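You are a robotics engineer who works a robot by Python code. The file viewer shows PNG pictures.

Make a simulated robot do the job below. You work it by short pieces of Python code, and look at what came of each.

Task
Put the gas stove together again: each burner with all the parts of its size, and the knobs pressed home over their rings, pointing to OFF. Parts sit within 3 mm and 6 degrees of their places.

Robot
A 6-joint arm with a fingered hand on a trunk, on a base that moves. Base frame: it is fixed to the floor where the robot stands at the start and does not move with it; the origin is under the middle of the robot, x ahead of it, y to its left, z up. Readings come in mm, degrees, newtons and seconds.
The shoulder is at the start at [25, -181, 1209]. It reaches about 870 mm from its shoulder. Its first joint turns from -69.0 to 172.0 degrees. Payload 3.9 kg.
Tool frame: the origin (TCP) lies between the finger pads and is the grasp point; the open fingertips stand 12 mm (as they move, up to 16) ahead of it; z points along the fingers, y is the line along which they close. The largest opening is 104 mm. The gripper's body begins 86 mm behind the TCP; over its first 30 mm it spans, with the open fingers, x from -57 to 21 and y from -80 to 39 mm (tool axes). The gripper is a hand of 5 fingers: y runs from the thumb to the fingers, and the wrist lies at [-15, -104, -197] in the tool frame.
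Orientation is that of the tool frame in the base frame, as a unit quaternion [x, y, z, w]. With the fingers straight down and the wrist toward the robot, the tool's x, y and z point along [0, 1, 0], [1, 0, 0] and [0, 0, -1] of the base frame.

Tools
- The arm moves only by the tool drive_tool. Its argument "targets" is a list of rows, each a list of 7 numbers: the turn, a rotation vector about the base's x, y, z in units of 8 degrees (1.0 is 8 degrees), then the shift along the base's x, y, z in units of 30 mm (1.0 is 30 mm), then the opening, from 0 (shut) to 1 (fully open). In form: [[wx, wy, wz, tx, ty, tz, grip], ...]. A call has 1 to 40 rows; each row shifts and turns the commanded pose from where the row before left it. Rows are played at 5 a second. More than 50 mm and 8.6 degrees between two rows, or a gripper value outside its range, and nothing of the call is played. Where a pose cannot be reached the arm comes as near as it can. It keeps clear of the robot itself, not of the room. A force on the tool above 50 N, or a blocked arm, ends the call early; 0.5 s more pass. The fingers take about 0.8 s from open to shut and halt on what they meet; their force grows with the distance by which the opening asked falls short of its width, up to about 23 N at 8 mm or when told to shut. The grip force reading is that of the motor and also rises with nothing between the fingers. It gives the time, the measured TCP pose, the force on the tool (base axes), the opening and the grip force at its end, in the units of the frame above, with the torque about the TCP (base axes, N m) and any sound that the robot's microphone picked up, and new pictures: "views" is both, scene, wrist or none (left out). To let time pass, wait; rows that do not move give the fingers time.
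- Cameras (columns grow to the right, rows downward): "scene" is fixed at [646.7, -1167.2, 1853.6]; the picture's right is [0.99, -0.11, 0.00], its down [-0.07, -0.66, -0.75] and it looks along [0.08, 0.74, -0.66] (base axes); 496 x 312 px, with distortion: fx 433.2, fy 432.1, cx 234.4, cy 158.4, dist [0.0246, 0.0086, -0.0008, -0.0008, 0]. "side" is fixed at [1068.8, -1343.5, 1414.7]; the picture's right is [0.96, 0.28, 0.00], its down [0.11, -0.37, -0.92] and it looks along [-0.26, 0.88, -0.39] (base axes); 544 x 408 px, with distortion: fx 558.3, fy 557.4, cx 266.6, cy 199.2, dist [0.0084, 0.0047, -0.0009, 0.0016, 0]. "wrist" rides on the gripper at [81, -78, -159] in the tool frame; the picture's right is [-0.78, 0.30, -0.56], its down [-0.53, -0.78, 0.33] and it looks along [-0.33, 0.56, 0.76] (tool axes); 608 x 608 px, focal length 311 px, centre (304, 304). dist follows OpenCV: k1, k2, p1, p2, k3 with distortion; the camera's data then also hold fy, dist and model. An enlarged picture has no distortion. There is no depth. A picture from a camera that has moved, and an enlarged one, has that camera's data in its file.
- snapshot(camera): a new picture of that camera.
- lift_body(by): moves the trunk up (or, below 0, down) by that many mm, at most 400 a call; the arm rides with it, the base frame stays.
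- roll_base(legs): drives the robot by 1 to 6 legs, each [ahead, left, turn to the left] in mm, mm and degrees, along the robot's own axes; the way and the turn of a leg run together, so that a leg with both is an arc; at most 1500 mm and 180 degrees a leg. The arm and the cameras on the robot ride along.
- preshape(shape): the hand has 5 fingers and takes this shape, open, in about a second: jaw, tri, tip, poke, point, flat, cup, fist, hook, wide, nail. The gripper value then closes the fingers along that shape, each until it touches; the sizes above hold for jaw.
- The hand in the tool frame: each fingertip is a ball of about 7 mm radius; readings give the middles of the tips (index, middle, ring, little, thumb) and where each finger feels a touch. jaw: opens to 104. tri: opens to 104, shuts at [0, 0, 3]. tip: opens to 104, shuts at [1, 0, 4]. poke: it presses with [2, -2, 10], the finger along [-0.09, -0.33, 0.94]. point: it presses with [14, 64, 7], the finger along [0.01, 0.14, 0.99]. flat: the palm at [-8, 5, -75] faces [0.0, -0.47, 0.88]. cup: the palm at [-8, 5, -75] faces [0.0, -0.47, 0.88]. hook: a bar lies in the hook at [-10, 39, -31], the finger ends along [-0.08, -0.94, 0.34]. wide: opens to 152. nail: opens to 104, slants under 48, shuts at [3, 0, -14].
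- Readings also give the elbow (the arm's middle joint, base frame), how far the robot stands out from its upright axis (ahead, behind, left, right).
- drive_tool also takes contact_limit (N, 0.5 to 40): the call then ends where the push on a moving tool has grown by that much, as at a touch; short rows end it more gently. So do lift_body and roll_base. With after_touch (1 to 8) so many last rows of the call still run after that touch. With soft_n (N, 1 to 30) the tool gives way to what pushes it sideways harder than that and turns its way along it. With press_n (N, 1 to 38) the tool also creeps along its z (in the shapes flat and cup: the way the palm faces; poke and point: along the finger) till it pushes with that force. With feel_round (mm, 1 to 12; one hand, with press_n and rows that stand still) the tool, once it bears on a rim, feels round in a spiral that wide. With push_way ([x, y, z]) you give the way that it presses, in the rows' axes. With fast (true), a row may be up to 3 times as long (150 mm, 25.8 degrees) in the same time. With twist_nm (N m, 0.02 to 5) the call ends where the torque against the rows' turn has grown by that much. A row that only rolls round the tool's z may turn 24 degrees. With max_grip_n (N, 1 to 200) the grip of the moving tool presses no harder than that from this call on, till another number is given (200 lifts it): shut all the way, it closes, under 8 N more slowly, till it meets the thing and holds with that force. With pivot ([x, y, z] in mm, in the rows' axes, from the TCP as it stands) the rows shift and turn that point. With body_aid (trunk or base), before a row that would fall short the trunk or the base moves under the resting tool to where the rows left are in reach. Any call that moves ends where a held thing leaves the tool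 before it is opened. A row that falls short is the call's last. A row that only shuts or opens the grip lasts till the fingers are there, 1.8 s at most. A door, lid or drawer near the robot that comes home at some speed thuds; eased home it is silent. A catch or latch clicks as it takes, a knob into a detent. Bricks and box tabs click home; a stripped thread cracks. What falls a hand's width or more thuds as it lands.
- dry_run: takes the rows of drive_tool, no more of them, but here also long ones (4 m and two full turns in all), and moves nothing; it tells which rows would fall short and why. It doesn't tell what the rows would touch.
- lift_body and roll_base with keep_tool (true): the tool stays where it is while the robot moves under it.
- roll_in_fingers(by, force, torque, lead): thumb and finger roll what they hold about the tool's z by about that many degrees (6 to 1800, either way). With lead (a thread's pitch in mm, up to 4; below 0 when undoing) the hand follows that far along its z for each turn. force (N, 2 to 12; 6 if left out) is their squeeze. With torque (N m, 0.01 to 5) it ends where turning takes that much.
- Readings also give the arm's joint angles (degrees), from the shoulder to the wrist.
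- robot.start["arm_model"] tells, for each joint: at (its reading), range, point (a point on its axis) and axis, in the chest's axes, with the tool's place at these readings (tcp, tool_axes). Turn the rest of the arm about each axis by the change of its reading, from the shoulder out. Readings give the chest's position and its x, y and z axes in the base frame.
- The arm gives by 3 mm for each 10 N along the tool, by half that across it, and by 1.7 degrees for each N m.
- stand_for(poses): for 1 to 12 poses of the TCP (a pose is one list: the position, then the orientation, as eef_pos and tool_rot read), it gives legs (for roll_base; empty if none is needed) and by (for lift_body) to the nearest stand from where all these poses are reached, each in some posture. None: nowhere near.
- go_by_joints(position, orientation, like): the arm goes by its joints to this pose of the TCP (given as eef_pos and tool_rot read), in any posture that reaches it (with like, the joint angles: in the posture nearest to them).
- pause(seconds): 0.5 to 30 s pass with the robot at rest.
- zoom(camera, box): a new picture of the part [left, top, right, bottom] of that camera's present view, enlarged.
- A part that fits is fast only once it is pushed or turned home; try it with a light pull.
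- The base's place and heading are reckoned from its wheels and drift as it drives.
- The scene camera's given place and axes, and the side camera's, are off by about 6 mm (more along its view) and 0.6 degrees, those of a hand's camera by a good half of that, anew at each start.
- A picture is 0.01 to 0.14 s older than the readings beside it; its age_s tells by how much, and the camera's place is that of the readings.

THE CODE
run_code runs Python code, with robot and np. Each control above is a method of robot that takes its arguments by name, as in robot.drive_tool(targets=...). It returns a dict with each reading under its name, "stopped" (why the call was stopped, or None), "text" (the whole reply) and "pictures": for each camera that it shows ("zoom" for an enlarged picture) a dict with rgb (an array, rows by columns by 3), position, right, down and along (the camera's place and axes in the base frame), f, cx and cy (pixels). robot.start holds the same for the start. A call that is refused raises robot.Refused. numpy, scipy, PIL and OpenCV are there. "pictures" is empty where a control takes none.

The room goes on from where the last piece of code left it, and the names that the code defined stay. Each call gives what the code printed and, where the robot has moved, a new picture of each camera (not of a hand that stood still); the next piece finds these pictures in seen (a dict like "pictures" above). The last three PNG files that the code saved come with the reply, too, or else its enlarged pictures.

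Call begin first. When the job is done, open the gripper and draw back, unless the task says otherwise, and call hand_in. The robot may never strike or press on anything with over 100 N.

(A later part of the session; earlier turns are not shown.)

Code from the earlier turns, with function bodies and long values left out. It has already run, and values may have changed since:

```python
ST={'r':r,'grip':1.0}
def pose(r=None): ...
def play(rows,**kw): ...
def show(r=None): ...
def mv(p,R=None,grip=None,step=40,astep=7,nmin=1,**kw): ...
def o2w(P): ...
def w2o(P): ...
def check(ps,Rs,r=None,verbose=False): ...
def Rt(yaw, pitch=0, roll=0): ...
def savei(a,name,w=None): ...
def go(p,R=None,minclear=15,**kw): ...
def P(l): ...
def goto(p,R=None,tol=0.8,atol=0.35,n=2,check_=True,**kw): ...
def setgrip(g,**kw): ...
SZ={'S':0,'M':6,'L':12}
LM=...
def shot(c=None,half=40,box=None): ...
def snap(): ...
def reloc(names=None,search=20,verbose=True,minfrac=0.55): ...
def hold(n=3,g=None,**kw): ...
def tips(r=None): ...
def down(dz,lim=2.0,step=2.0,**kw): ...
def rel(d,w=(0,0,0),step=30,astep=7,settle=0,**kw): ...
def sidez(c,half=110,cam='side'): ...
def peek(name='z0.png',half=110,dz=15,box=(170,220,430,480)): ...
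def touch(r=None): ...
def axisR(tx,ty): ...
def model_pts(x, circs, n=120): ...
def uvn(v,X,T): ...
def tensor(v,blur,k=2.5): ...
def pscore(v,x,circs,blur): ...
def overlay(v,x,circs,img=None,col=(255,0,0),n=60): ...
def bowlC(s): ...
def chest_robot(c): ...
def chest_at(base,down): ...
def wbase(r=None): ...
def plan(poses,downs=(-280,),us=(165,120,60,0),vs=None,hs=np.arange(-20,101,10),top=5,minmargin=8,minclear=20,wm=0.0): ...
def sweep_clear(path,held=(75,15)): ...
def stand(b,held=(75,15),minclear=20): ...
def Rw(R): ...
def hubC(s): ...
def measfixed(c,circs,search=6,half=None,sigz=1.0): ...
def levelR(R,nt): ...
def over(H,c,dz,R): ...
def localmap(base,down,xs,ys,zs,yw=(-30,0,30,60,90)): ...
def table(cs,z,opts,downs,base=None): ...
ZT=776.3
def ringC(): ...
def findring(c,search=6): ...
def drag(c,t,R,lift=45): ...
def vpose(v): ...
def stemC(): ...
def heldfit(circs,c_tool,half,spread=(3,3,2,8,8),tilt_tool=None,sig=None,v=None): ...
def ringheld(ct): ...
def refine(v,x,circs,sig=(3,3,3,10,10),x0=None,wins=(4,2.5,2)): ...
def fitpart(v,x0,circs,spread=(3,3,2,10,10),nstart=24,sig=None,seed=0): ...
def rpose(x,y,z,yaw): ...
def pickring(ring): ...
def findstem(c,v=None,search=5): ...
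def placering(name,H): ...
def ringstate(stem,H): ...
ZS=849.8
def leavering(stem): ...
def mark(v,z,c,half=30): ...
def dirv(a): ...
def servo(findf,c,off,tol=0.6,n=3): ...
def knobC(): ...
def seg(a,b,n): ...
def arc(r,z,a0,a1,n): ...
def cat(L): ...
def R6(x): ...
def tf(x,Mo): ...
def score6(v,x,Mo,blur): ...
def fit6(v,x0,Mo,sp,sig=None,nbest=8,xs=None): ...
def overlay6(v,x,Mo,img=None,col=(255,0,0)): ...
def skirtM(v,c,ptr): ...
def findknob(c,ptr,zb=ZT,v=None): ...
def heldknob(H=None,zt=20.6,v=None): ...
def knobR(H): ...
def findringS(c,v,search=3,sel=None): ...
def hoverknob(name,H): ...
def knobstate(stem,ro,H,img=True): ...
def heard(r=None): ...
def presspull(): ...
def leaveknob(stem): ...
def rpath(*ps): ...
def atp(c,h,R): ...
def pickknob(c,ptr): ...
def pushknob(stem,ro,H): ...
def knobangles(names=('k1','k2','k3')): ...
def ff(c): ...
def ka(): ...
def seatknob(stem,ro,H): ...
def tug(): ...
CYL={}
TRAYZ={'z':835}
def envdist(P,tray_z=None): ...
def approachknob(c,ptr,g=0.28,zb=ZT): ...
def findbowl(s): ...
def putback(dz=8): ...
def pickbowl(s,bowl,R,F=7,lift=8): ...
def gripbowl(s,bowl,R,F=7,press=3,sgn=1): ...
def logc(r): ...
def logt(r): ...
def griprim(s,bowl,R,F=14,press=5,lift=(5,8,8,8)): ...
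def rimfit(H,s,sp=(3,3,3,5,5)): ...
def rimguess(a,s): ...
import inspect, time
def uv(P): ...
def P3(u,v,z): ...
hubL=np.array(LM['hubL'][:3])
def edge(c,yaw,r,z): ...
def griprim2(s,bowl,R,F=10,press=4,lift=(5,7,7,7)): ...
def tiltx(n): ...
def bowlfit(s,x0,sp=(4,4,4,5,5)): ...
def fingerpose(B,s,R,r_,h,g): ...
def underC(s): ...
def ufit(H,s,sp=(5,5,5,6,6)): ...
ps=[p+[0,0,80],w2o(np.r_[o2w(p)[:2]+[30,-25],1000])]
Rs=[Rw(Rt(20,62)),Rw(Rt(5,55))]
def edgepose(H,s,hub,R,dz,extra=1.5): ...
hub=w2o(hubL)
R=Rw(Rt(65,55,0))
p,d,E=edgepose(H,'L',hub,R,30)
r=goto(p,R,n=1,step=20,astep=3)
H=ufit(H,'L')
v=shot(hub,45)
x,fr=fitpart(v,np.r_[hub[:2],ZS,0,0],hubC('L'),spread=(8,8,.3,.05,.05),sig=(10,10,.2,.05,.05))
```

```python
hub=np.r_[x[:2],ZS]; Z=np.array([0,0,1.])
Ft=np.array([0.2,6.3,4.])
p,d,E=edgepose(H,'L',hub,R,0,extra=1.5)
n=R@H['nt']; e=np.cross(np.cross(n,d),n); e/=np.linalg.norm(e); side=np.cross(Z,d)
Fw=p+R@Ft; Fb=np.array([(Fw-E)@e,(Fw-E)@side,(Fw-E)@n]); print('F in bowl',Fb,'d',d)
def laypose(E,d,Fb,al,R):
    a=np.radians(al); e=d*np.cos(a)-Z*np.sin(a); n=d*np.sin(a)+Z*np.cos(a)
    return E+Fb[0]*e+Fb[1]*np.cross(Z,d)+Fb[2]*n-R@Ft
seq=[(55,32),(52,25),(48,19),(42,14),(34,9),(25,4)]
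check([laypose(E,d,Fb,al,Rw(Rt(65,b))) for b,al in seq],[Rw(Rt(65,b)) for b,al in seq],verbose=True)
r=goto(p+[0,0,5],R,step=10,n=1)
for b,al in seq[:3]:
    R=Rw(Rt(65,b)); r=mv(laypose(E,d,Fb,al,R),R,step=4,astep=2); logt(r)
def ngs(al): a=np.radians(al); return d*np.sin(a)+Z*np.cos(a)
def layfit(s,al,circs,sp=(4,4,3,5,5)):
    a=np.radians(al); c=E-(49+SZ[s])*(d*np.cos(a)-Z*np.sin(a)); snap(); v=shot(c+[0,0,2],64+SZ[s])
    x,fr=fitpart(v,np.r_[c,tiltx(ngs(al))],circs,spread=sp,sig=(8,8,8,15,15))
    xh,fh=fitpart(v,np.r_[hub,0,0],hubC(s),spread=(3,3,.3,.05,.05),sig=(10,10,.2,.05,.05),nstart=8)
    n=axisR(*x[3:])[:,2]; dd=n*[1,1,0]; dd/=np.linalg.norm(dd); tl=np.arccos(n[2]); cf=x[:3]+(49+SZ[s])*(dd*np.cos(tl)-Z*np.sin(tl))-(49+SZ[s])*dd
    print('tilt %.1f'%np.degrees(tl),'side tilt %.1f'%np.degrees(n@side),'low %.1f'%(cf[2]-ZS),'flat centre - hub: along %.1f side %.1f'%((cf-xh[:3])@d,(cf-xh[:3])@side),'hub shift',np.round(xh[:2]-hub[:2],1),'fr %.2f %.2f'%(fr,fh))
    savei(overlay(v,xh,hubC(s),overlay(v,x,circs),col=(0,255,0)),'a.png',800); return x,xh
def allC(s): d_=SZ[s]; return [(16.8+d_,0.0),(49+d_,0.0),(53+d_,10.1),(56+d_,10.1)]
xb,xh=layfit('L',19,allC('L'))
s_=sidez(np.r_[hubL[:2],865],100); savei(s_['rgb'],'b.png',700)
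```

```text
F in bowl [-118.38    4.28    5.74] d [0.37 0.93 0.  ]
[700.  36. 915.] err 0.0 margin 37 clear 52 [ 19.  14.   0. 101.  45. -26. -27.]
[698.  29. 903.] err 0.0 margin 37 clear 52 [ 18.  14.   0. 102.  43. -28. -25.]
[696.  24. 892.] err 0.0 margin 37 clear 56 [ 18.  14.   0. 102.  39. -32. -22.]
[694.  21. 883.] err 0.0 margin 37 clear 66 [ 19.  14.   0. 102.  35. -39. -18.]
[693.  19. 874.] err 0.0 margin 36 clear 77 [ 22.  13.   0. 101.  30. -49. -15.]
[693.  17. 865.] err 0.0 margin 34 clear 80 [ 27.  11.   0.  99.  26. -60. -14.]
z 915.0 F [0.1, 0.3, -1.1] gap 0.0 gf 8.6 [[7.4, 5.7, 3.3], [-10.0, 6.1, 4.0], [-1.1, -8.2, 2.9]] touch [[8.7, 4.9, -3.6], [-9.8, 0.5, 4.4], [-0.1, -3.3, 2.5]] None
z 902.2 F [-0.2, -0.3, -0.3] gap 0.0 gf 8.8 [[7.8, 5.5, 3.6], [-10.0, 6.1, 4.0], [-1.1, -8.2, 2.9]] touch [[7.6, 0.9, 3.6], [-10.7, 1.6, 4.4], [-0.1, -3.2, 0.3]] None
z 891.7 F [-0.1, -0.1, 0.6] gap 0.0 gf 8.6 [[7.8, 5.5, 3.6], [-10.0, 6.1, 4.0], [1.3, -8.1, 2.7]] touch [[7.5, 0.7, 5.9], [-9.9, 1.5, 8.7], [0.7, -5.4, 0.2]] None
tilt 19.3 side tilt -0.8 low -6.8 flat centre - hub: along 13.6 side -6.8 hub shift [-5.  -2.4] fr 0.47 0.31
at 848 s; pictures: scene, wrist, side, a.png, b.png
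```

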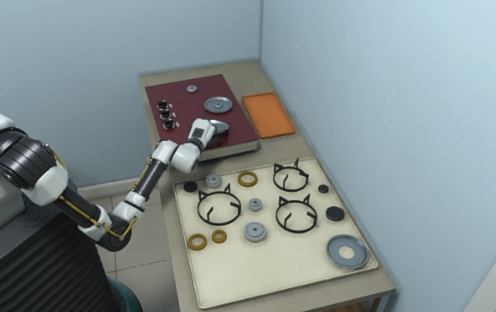

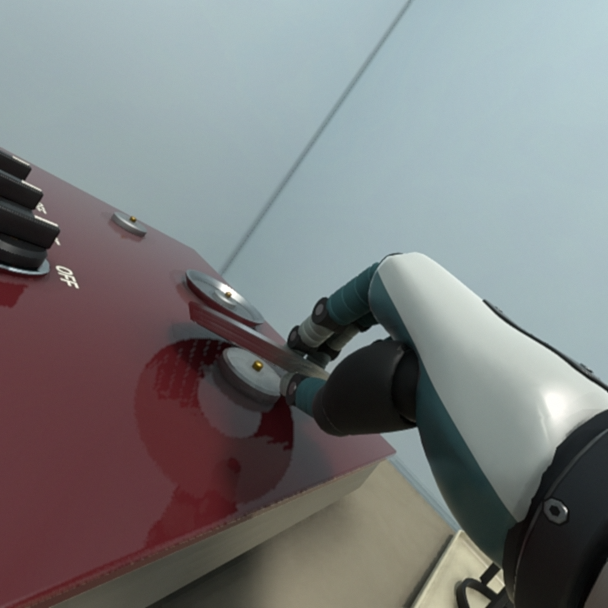

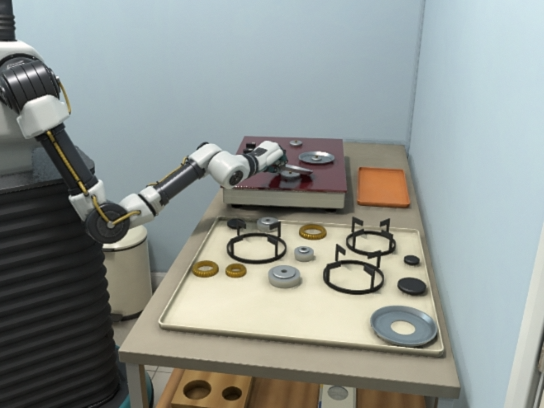

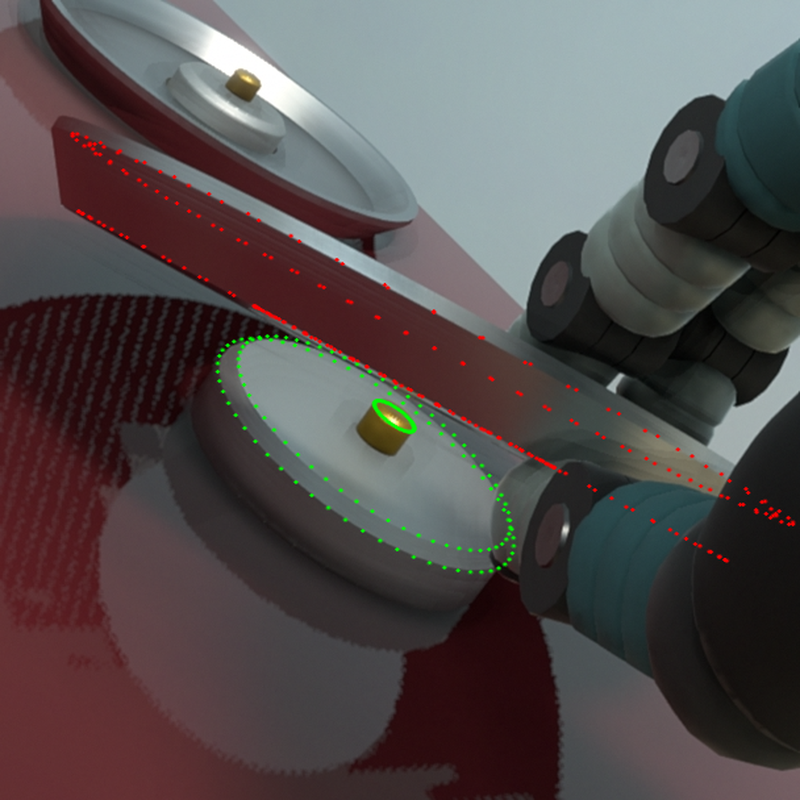

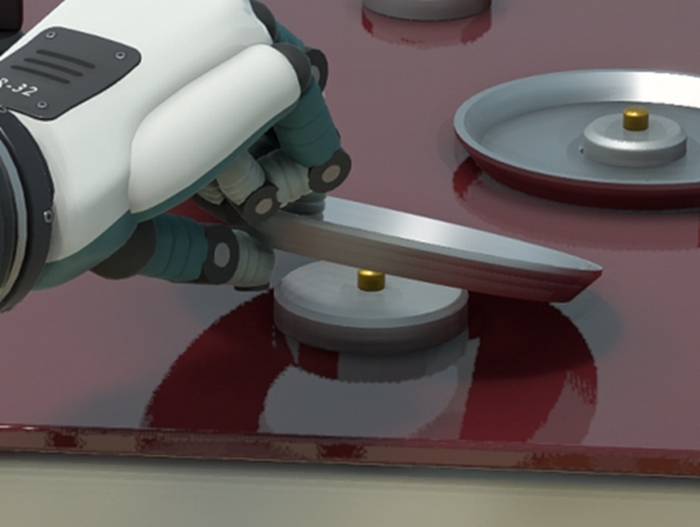

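```python
for b,al in ((42,14),(34,11)):
    R=Rw(Rt(65,b)); r=mv(laypose(E,d,Fb,al,R),R,step=4,astep=2); logt(r)
xb,xh=layfit('L',11,bowlC('L'))
s_=sidez(np.r_[hubL[:2],865],100,'scene'); savei(s_['rgb'],'b.png',700)
```

```text
z 881.7 F [1.5, -0.9, 1.5] gap 0.0 gf 9.1 [[7.8, 5.5, 3.6], [-7.8, 6.7, 3.4], [0.0, -11.0, 4.4]] touch [[7.9, 1.9, 7.1], [-3.0, 4.1, 11.2], [1.0, -5.2, 0.8]] None
z 878.8 F [0.0, 0.4, -1.0] gap 1.9 gf 9.0 [[7.6, 6.5, 3.5], [-9.0, 7.1, 4.1], [-1.7, -6.2, 1.5]] touch [[8.3, 1.4, 3.4], [-8.2, 0.8, 2.3], [-0.2, -0.4, 2.5]] None
tilt 10.0 side tilt -0.3 low 1.1 flat centre - hub: along -1.9 side 1.5 hub shift [1.  1.3] fr 0.48 0.29
at 851 s; pictures: scene, wrist, side, a.png, b.png
```

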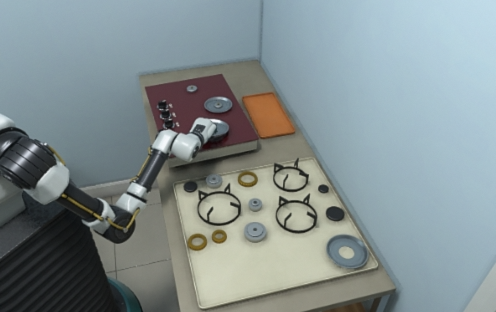

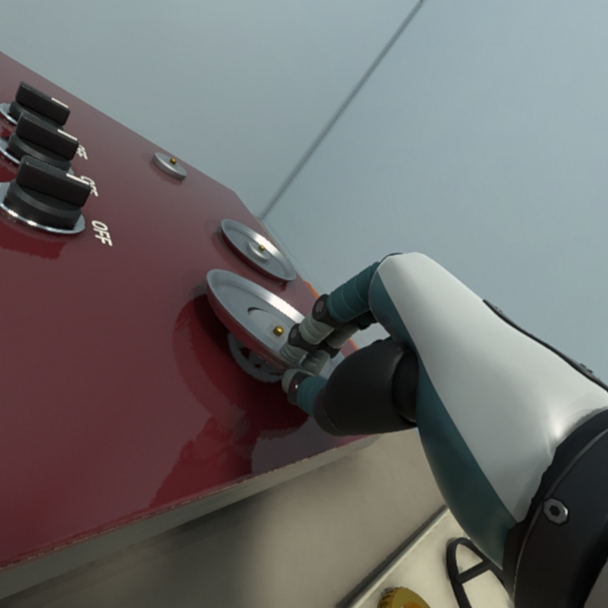

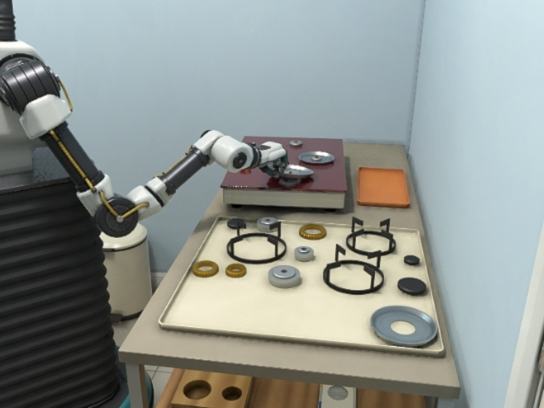

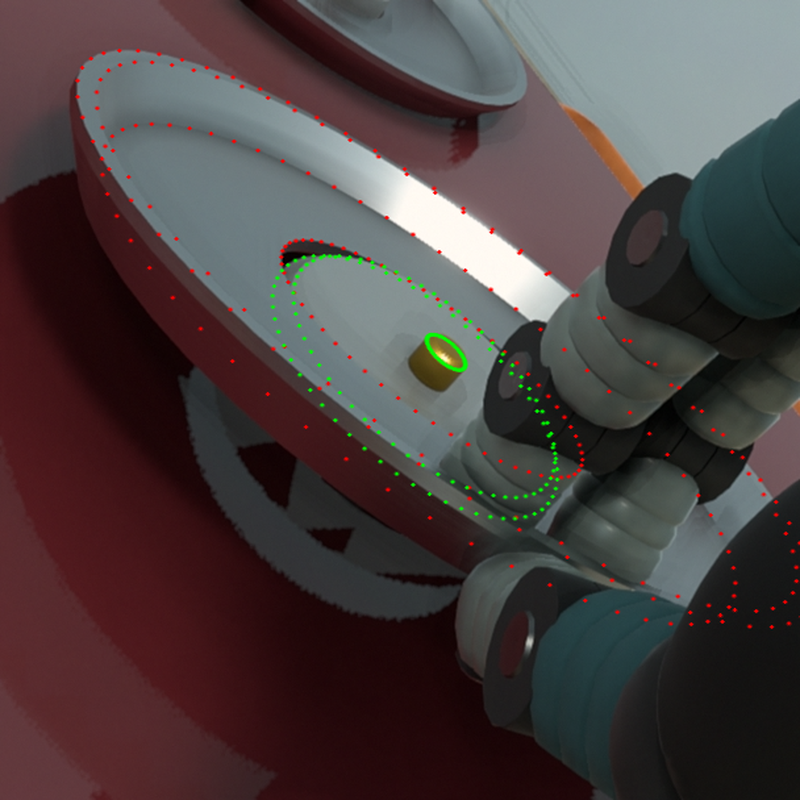

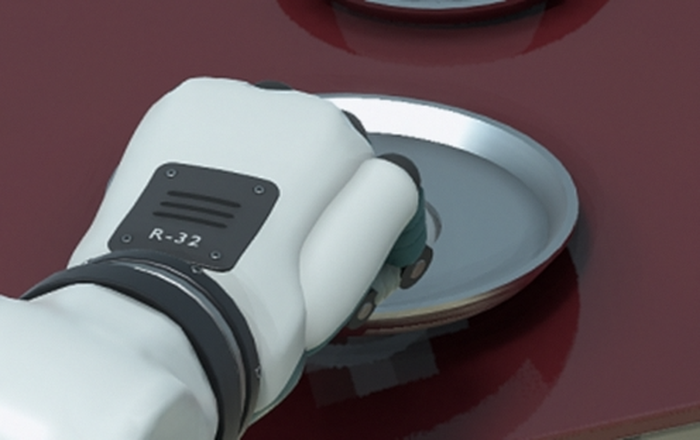

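```python
E=E+d*0.7-side*0.8
for b,al in ((29,7.5),(24,4)):
    R=Rw(Rt(65,b)); r=mv(laypose(E,d,Fb,al,R),R,step=2.5,astep=2,contact_limit=4); logt(r)
xb,xh=layfit('L',4,bowlC('L'))
s_=sidez(np.r_[hubL[:2],865],100); savei(s_['rgb'],'b.png',700)
```

```text
z 872.7 F [-0.8, 0.5, 1.8] gap 0.5 gf 9.1 [[9.1, 5.5, 3.5], [-8.1, 6.7, 3.4], [0.2, -7.5, 1.8]] touch [[8.7, -0.6, 3.3], [-6.1, 4.5, 8.8], [-0.2, -2.3, 1.9]] None
z 865.7 F [-2.6, -3.2, -0.2] gap 0.5 gf 8.2 [[8.4, 4.3, 4.0], [-8.9, 5.1, 3.1], [0.3, -9.2, 3.1]] touch [[9.7, -0.4, 5.9], [-8.8, 1.9, 9.5], [-0.5, -3.3, 2.3]] stopped in row 4: the force on the tool changed by as much as was asked; the commanded pose now lies on the row's line, as far along as the tool got
tilt 3.3 side tilt -1.2 low 0.2 flat centre - hub: along 1.2 side -0.2 hub shift [0.5 1.3] fr 0.42 0.37
at 854 s; pictures: scene, wrist, side, a.png, b.png
```

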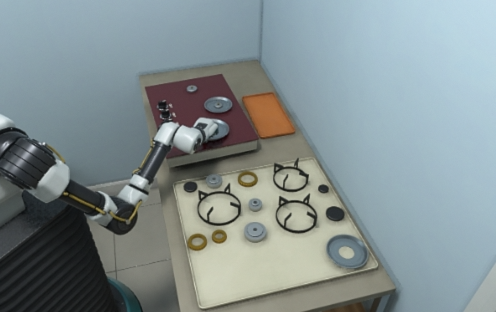

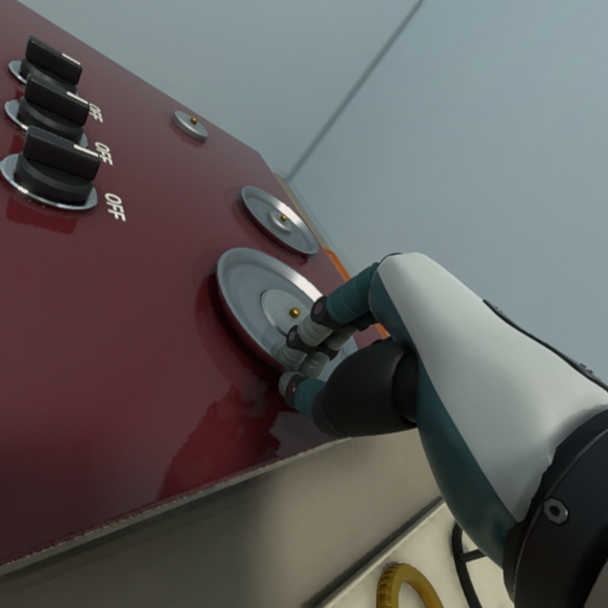

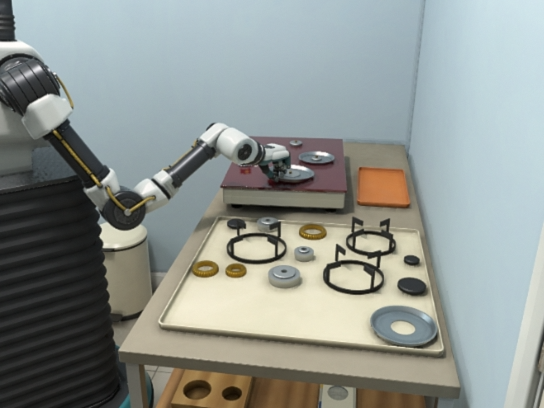

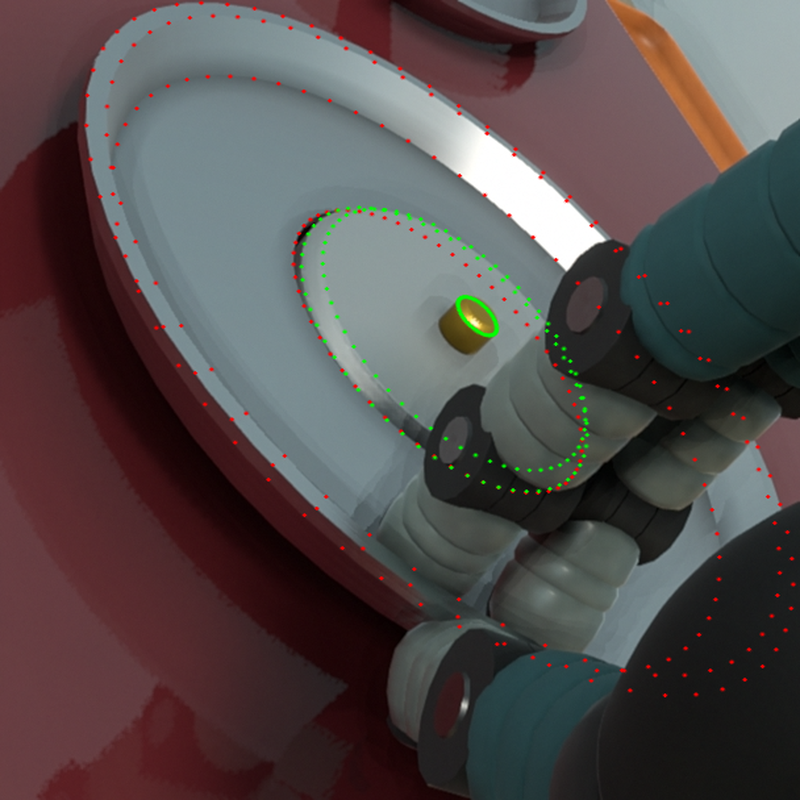

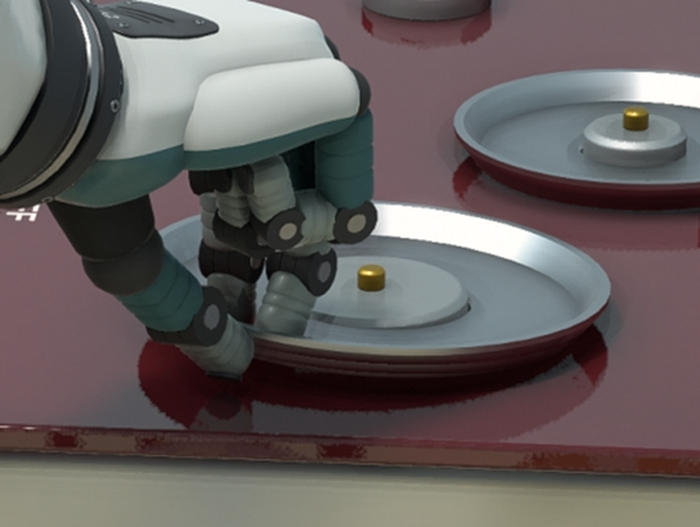

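```python
r=rel(-d*1.0+[0,0,0.5],step=2)
r=play([[0,0,0,0,0,1/30,g_] for g_ in (0.05,0.1,0.15)]+[[0]*6+[0.15]]*2); logt(r)
r=rel((0,0,25),step=8)
r=goto(w2o(edge(hubL,65,50,935)),Rw(Rt(65,10)),n=0)
def seatbowl(s,hub):
    snap(); v=shot(np.r_[hub[:2],ZS+5],62+SZ[s]); x,fr=fitpart(v,np.r_[hub[:2],ZS,0,0],bowlC(s),spread=(4,4,3,4,4),sig=(8,8,8,15,15))
    xh,fh=fitpart(v,np.r_[hub[:2],ZS,0,0],hubC(s),spread=(3,3,.3,.05,.05),sig=(10,10,.2,.05,.05),nstart=8)
    print('bowl',x,'hub',xh[:3],'fr %.2f %.2f'%(fr,fh)); savei(v['rgb'],'a.png',700); return x,xh
seatbowl('L',hub); print(heard())
s_=sidez(np.r_[hubL[:2],865],100); savei(s_['rgb'],'b.png',700)
```

```text
z 871.6 F [-0.1, -0.3, 0.2] gap 17.4 gf 0.0 [[8.7, 15.1, 3.6], [-9.3, 14.7, 3.7], [0.1, -16.4, 2.7]] touch [] None
bowl [720.46  76.15 849.4   -0.2    0.11] hub [719.6   74.85 849.77] fr 0.58 0.72
[]
at 858 s; pictures: scene, wrist, side, a.png, b.png
```

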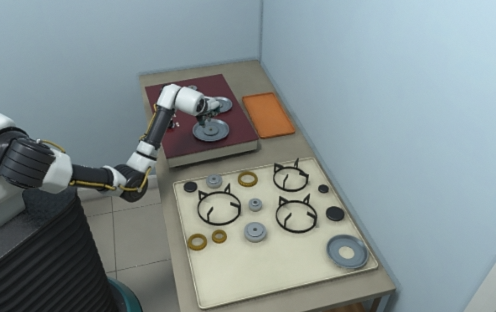

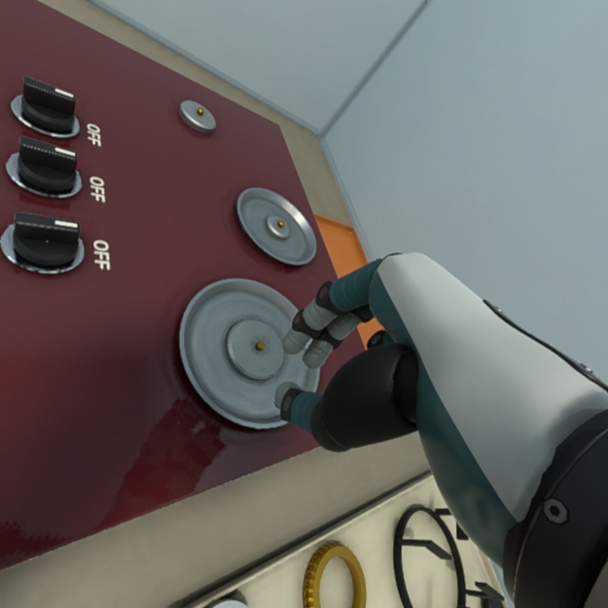

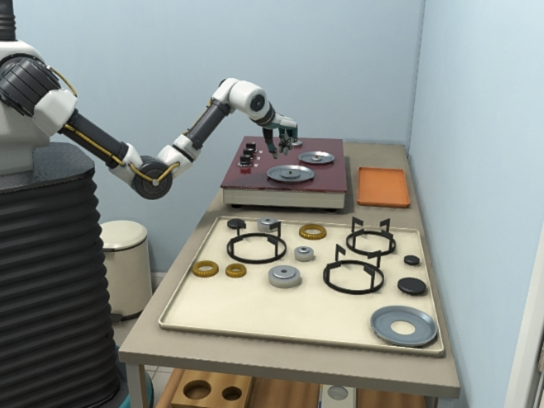

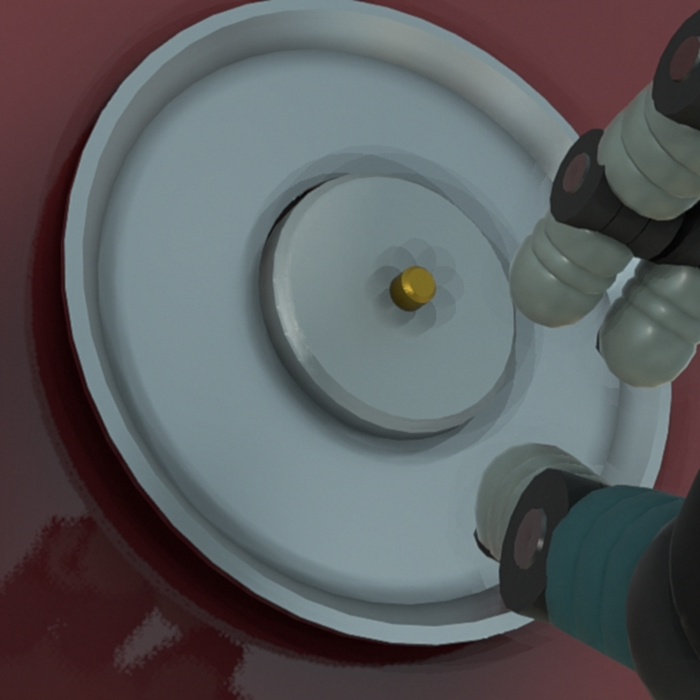

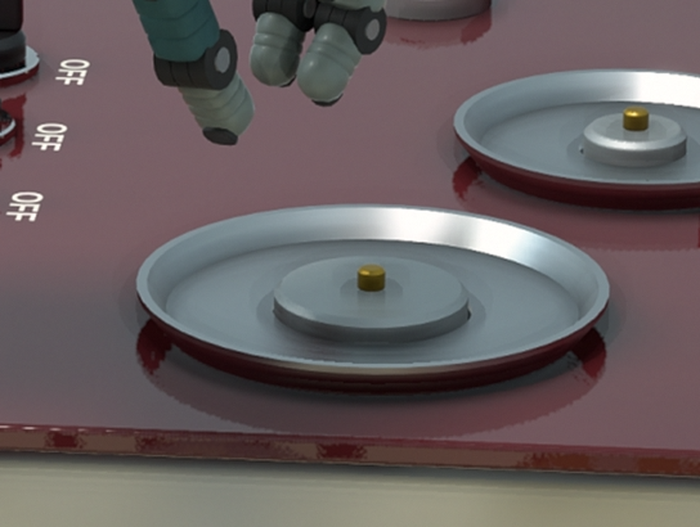

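```python
CYL['L']=(hubL[:2],70,868); CYL['S']=(np.array(LM['hubS'][:2]),58,868)
bM=np.array([1058.2,-429.6,ZT]); print(uv(w2o(bM)))
TRAYZ['z']=800
for yaw in (8,25):
    poses=[(edge(bM,yaw,58.6,860),Rt(yaw,6)),(edge(bM,yaw,58.6,787),Rt(yaw,6)),(P3(750,-565,797),Rt(yaw,6)),(P3(580,-555,797),Rt(yaw,6))]
    plan(poses,us=(160,130,100),top=4,hs=np.arange(-20,61,5),vs=np.arange(-700,-200,25))
TRAYZ['z']=835
```

```text
[[ 988.11 -572.69  776.3 ]]
[ 189. -630.   60. -280.] margin 18 clear 60 sing 78 [ -4.  -1.   0. 126. -33. -87.  44.]
[ 186. -605.   55. -280.] margin 18 clear 53 sing 76 [ -4.  -4.   0. 126. -33. -84.  39.]
[ 193. -655.   60. -280.] margin 18 clear 54 sing 73 [ -0.  -5.   0. 122. -37. -86.  42.]
[ 183. -580.   55. -280.] margin 15 clear 61 sing 80 [ -7.   2.   0. 129. -29. -86.  42.]
[ 196. -679.   60. -280.] margin 20 clear 69 sing 71 [ -1.  -3.   0. 124. -25. -81.  29.]
[ 193. -655.   60. -280.] margin 16 clear 80 sing 75 [ -5.   3.   0. 128. -21. -82.  32.]
[ 189. -630.   55. -280.] margin 16 clear 66 sing 72 [ -4.  -1.   0. 128. -21. -81.  26.]
[ 193. -655.   55. -280.] margin 17 clear 59 sing 68 [ -0.  -6.   0. 125. -24. -80.  23.]
at 858 s; pictures: none, as the robot has not moved
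```

```python
TRAYZ['z']=800
for yaw in (8,25):
    poses=[(edge(bM,yaw,58.6,860),Rt(yaw,6)),(edge(bM,yaw,58.6,787),Rt(yaw,6)),(P3(750,-565,797),Rt(yaw,6)),(P3(620,-555,797),Rt(yaw,6))]
    plan(poses,us=(160,130,100),top=4,hs=np.arange(-20,61,5),vs=np.arange(-525,-200,25))
print('pick')
y1=18
poses=[(P3(630,-555,850),Rt(18,6)),(P3(630,-555,787),Rt(18,6)),(P3(490,-560,810),Rt(18,6)),(P3(495,-560,800),Rt(y1,35)),(P3(495,-560,797),Rt(y1,66)),(P3(495,-560,900),Rt(y1,62))]
plan(poses,downs=(-280,),us=(120,80,40,0),vs=np.arange(-450,-50,25),top=4,hs=np.arange(-40,61,5))
TRAYZ['z']=835
```

```text
[ 172. -506.   45. -280.] margin 18 clear 60 sing 72 [ -5.  12.   0. 126. -15. -83.  40.]
[ 169. -481.   40. -280.] margin 19 clear 59 sing 62 [ -3.  10.   0. 125. -14. -82.  34.]
[ 169. -481.   45. -280.] margin 16 clear 68 sing 73 [-10.  21.   0. 128. -10. -82.  47.]
[ 172. -506.   40. -280.] margin 21 clear 56 sing 58 [  1.   3.   0. 123. -19. -82.  30.]
[ 202. -502.   35. -280.] margin 16 clear 55 sing 73 [ -1.  -0.   0. 128.  -7. -79.   9.]
[ 198. -477.   35. -280.] margin 14 clear 59 sing 73 [ -5.   8.   0. 130.  -2. -78.  14.]
[ 195. -452.   35. -280.] margin 13 clear 65 sing 71 [ -9.  18.   0. 131.   3. -76.  21.]
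[ 198. -477.   30. -280.] margin 17 clear 58 sing 58 [  1.  -1.   0. 127.  -4. -80.   4.]
pick
[ 129.  -58.  -25. -280.] margin 21 clear 84 sing 67 [ 14.  33.   0.  96. 121. -39. -78.]
[  90.  -63.  -20. -280.] margin 25 clear 84 sing 54 [ 15.  35.   0.  93. 123. -36. -80.]
[  93.  -88.  -20. -280.] margin 22 clear 84 sing 54 [ 12.  34.   0.  99. 118. -33. -76.]
[ 129.  -58.  -20. -280.] margin 19 clear 84 sing 63 [  9.  44.   0.  97. 138. -33. -88.]
at 858 s; pictures: none, as the robot has not moved
```

```python
p,R=pose(); r=rel((0,0,25))
r=stand((170,-482,40),held=(60,15)); show()
R=Rw(Rt(10,6)); ps=[w2o(P3(750,-500,930)),w2o(edge(bM,10,58.6,880))]
check(ps,[Rw(Rt(25,8)),R],verbose=True)
```

```text
stand [ 171.5 -481.3   39.8] u 103 sweep 72 72 None gap 17.5 gf 0.1
t 862.3 pos [812.8, -303.1, 961.4] yaw 51.7 tilt 10.0 F [-0.1, 0.0, -0.7] M [-0.02, 0.0, -0.01] gap 17.5 gf 0.1 stop None []
[ 800. -444.  930.] err 0.0 margin 22 clear 65 [ 30.  19.   0. 112.   8. -93.  17.]
[ 984. -505.  880.] err 0.0 margin 27 clear 62 [ 53.  24.   0.  57.   4. -65.  17.]
at 862 s; pictures: scene, wrist, side
```

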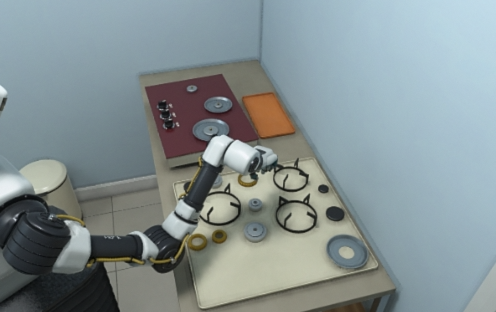

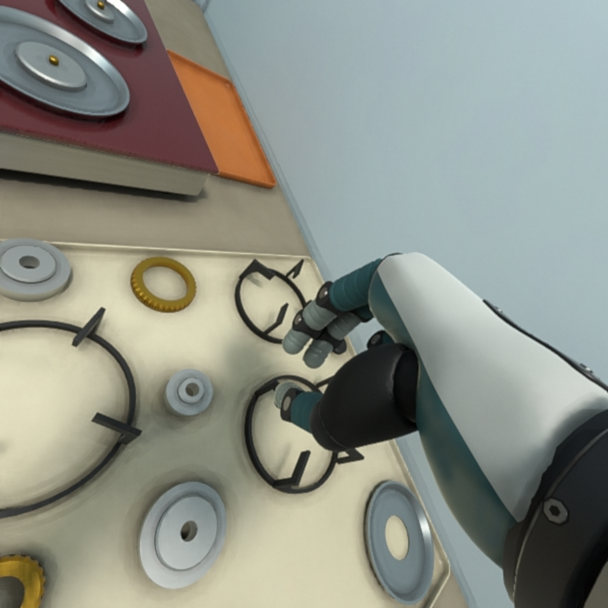

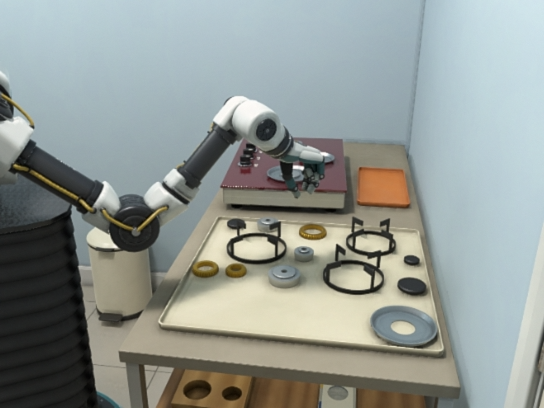

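```python
reloc(['bodyL','bodyS','crownL','bodyM','bowlM'],search=22)
R=Rw(Rt(10,6)); r=goto(w2o(P3(780,-520,930)),Rw(Rt(25,8)),n=0); r=goto(w2o(edge(bM,10,58.6,860)),R,n=0)
def seatrim(s,bowl,R,press=3.5):
    yo=52.6+SZ[s]+1.5; setgrip(0.16); hold(2)
    yh=R[:,1].copy(); yh[2]=0; yh/=np.linalg.norm(yh)
    def tp(c,h): return np.r_[c[:2],ZT+h]-yh*(yo-1.5)-R@np.array([-0.3,0,3.3])*[1,1,0]+[0,0,12]
    def sv(c,h,n,tol):
        for i in range(n+1):
            x,fr,v=findbowl(s)(c); c=x[:3]; e=tp(c,h)-vpose(v)[0]
            if np.hypot(*e[:2])<tol or i==n: break
            rel((e[0]*.9,e[1]*.9,0))
        print('err',e,'%.2f'%fr); return c
    goto(tp(bowl,22),R,step=20,n=0); c=sv(bowl,22,1,1)
    goto(tp(c,5),R,step=6,n=0,contact_limit=3); c=sv(c,5,1,1)
    setgrip(0.11); hold(2)
    r=down(9,lim=2.5,step=1.2); r=hold(3,press_n=press); logt(r); print(tips()[[0,1,4],2])
    return bowlfit(s,np.r_[c[:2],ZT,0,0],sp=(3,3,1,1,1))
B=seatrim('M',w2o(bM),R); savei(B['v']['rgb'],'a.png',600)
```

```text
reloc ['bodyL', 'bodyS', 'crownL', 'bodyM', 'bowlM'] t [-17.67  -1.29] a 3.95 res [0.27 0.11 0.39 0.35 0.35]
err [-0.31 -0.78  2.21] 0.49
err [-0.56 -0.89  3.08] 0.50
z 787.6 F [0.3, -0.6, 4.6] gap 13.2 gf 0.0 [[9.0, 11.8, 4.6], [-8.0, 13.5, 4.2], [0.0, -12.2, 1.9]] touch [[-13.9, 11.1, 12.7], [4.5, -16.7, 11.8]] None
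[784.24 784.89 784.42]
t 874.3 uvz [ 987.66 -572.95  776.73] tilt 0.1 rel 6.0 low 776.7 fr 0.50 tips r [41.6 39.8 64.9] h [6.3 6.9 6.5]
at 874 s; pictures: scene, wrist, side, a.png
```

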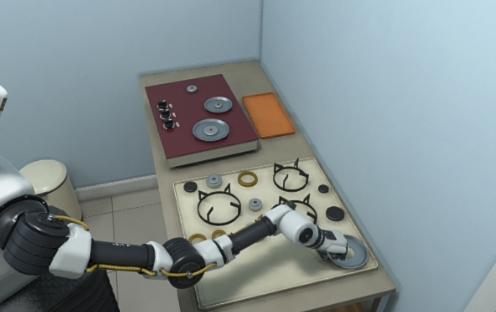

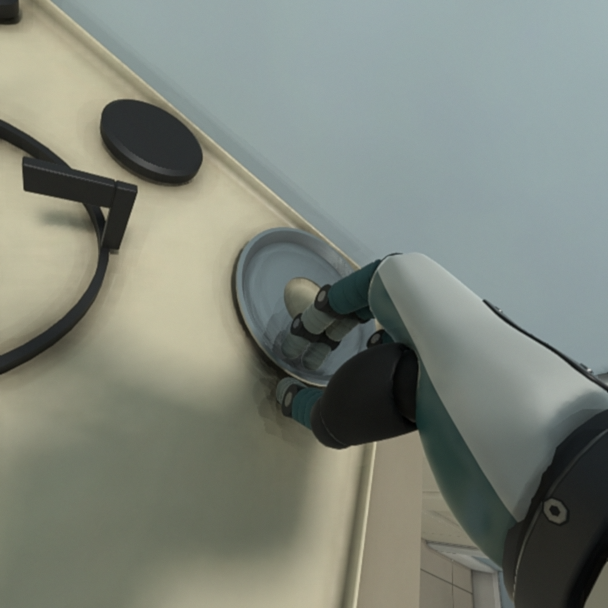

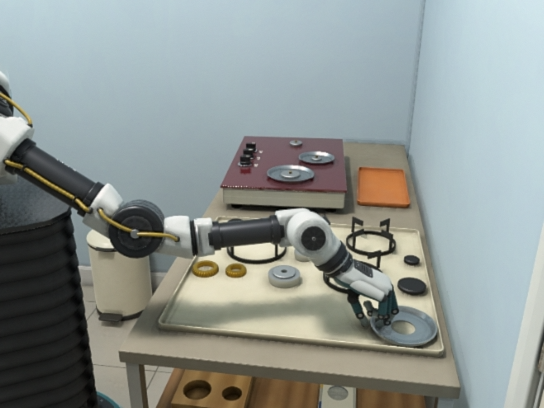

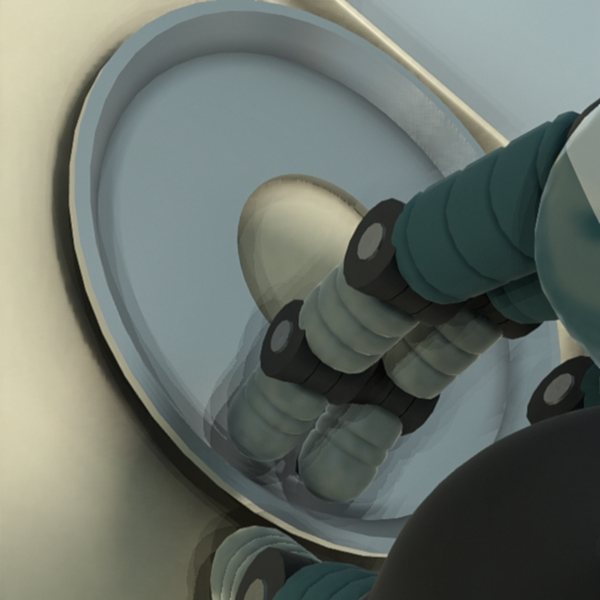

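```python
LM.pop('bowlM',None); TRAYZ['z']=800
R1=Rw(Rt(14,6)); ps=[w2o(P3(880,-560,798)),w2o(P3(720,-555,798)),w2o(P3(585,-555,798))]
out=check(ps,[R,R,R1],verbose=True); TRAYZ['z']=835
assert all(o[0]<1 and o[1]>5 and o[2]>20 for o in out)
rows=[[0,0,0,0,0,0.15/30,0.0]]*3+[[0,0,0,0,0,dz/30,0.0] for dz in (5,5)]
r=play(rows,max_grip_n=9); logt(r)
for p,Rk in zip(ps,[R,R,R1]):
    r=mv(p,Rk,step=16); logt(r)
    if r['stopped']: break
yh=R1[:,1]*[1,1,0]; yh/=np.linalg.norm(yh); al=np.radians(4)
B=bowlfit('M',np.r_[(pose()[0]+yh*59)[:2],ZT+4,tiltx(yh*np.sin(al)+[0,0,np.cos(al)])]); savei(B['v']['rgb'],'a.png',600)
```

```text
[ 935. -496.  798.] err 0.0 margin 44 clear 70 [ 39.  21.   0.  67.   2. -62.  24.]
[ 775. -503.  798.] err 0.0 margin 36 clear 50 [ 11.  19.   0. 108.  -4. -78.  34.]
[ 640. -512.  798.] err 0.0 margin 12 clear 82 [ -8.   8.   0. 132. -12. -80.  28.]
z 794.8 F [-0.2, -0.4, -0.4] gap 3.1 gf 9.6 [[8.7, 7.3, 2.2], [-8.4, 6.6, 2.4], [0.0, -7.1, 2.1]] touch [[7.5, 1.8, 7.1], [-11.1, 4.0, 9.6], [0.1, -2.0, 3.1]] None
z 800.2 F [0.8, -0.6, 0.1] gap 3.1 gf 8.8 [[8.6, 5.5, 4.0], [-8.4, 6.6, 2.4], [0.0, -7.1, 2.1]] touch [[8.9, 2.1, 4.6], [-9.6, 2.6, 8.5], [0.1, -1.7, 4.2]] None
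z 798.3 F [-0.2, 0.7, -1.4] gap 3.1 gf 9.4 [[8.6, 5.5, 4.0], [-8.4, 6.6, 2.4], [0.0, -7.1, 2.1]] touch [[9.3, 3.2, 4.7], [-11.0, 3.3, 9.2], [-0.5, -2.2, 2.7]] None
z 797.3 F [0.5, 0.5, -0.3] gap 3.1 gf 8.7 [[8.6, 5.5, 4.0], [-8.4, 6.6, 2.4], [1.4, -8.4, 1.4]] touch [[9.9, 2.2, 5.0], [-11.8, 3.5, 9.0], [-0.6, -1.1, 2.9]] None
t 882.8 uvz [ 643.32 -550.97  781.37] tilt 4.7 rel 10.5 low 776.8 fr 0.46 tips r [48.9 46.9 61.8] h [7.7 9.5 7.8]
at 883 s; pictures: scene, wrist, side, a.png
```

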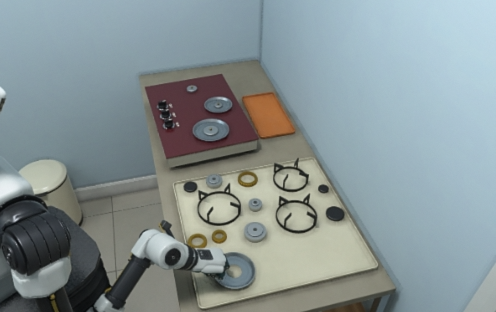

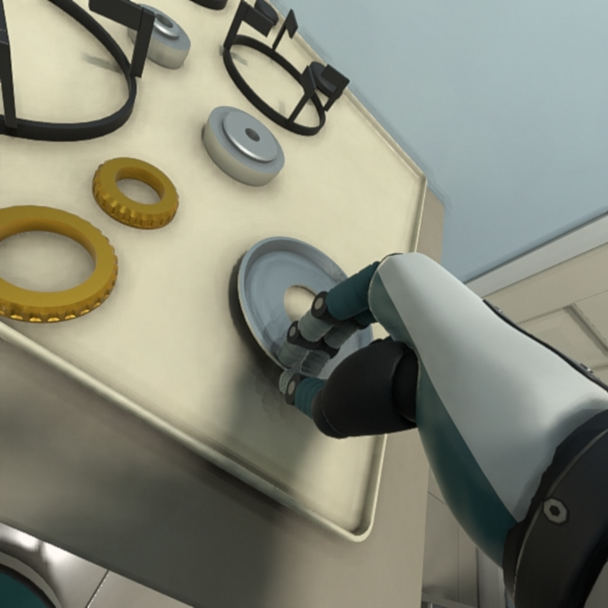

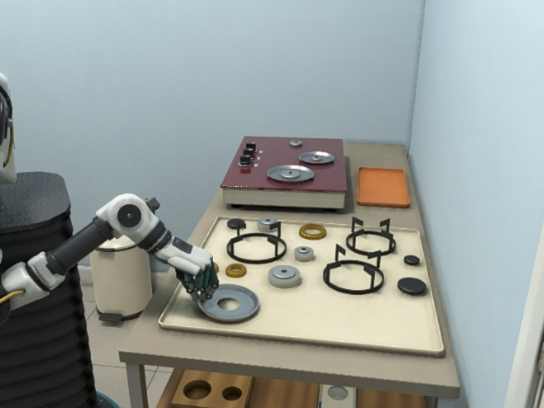

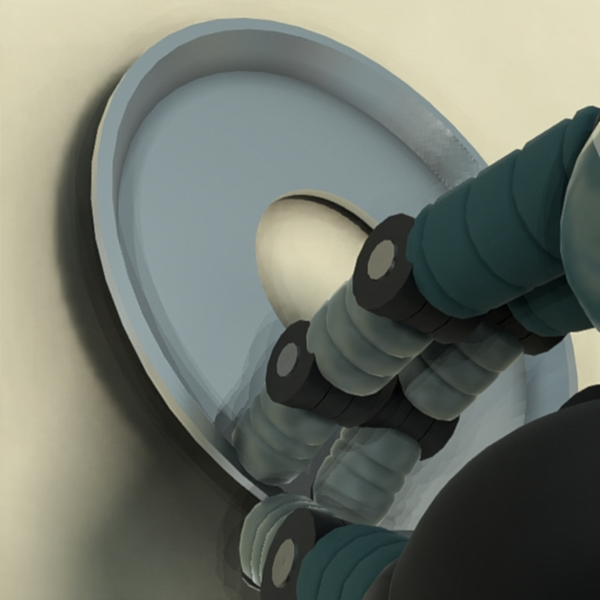

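```python
r=mv(w2o(P3(570,-555,797)),R1,step=10); r=rel((0,0,-6),step=3); r=play([[0]*6+[g_] for g_ in (0.06,0.11,0.16,0.16)]); r=rel((0,0,30),step=10)
x,fr,v=findbowl('M')(w2o(P3(628,-551,ZT))); bM=o2w(x[:3]); print(uv(x[:3]),fr)
ps=[w2o(P3(640,-540,880)),w2o(P3(660,-420,950))]; Rs=[R1,Rw(Rt(50,15))]
check(ps,Rs,verbose=True)
for p,Rk in zip(ps,Rs): r=go(p,Rk)
savei(v['rgb'],'a.png',400)
r=stand((70,-125,-20),held=(60,15)); show()
```

```text
[[ 629.29 -550.99  777.23]] 0.48125
[ 694. -493.  880.] err 0.0 margin 10 clear 103 [ 10.  14.   0. 130.  -6. -97.  27.]
[ 706. -372.  950.] err 0.0 margin 13 clear 87 [ 25.   9.   0. 128.  16. -95.   0.]
stand [  56.6 -125.8  -19.1] u 39 sweep 59 83 None gap 14.1 gf 0.1
t 896.3 pos [454.0, -544.2, 949.6] yaw -12.9 tilt 15.3 F [0.2, 0.6, 0.2] M [-0.02, 0.04, -0.02] gap 14.1 gf 0.1 stop None []
at 896 s; pictures: scene, wrist, side, a.png
```

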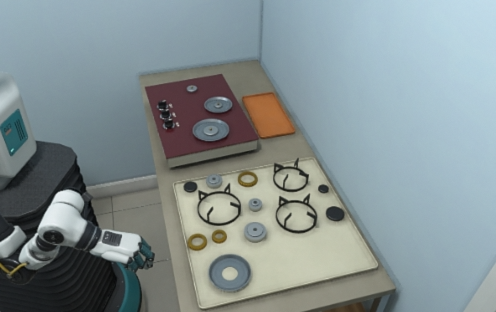

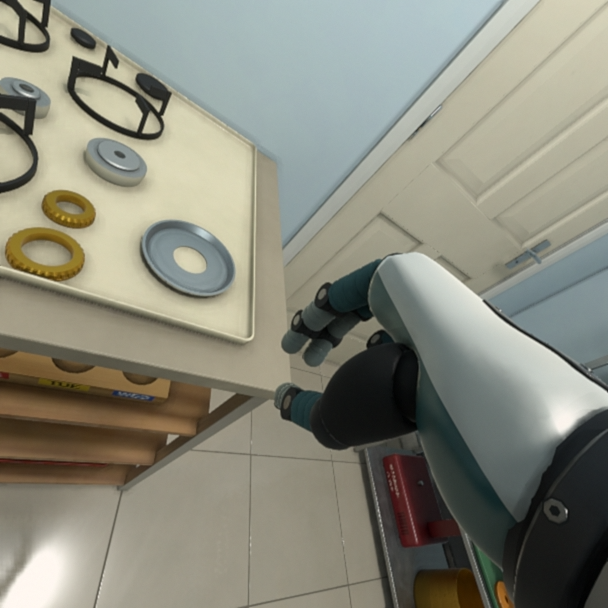

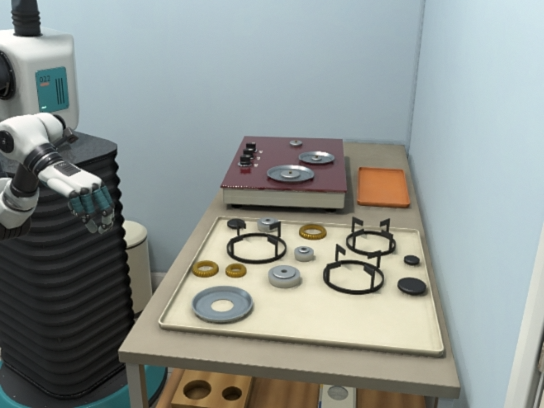

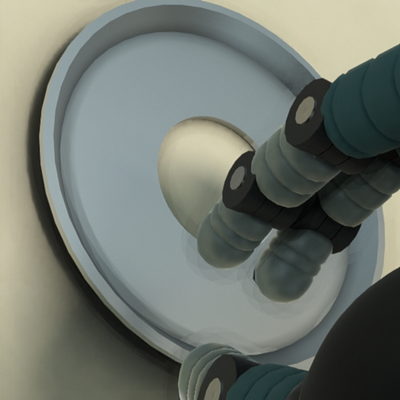

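```python
R=Rw(Rt(20,6)); p=w2o(edge(bM,20,58.6,880)); check([p],[R],verbose=True); r=goto(p,R,n=0)
reloc(['bodyL','crownS','crownM','bodyS'],search=22)
R=Rw(Rt(20,6)); B=seatrim('M',w2o(bM),R); savei(B['v']['rgb'],'a.png',600); print(ST['r']['joint angles'])
```

```text
[ 628. -521.  880.] err 0.0 margin 22 clear 146 [ 50.  -1.   0.  74.  25. -85. -33.]
reloc ['bodyL', 'crownS', 'crownM', 'bodyS'] t [-10.54  -0.71] a 3.51 res [0.03 0.21 0.13 0.25]
err [0.87 0.05 2.85] 0.55
err [-0.64 -0.59  0.25] 0.49
z 787.5 F [-1.6, -0.9, 4.0] gap 11.0 gf 0.1 [[9.1, 13.5, 4.4], [-8.8, 12.9, 4.3], [-0.5, -14.0, 3.4]] touch [[4.3, -16.6, 11.2]] None
[784.54 784.53 782.67]
t 906.4 uvz [ 631.19 -550.62  776.72] tilt 0.1 rel 6.0 low 776.6 fr 0.49 tips r [39.5 40.3 66.2] h [7.2 7.1 5.3]
[45.5, -1.4, 0.0, 66.4, 25.2, -72.9, -38.4]
at 906 s; pictures: scene, wrist, side, a.png
```

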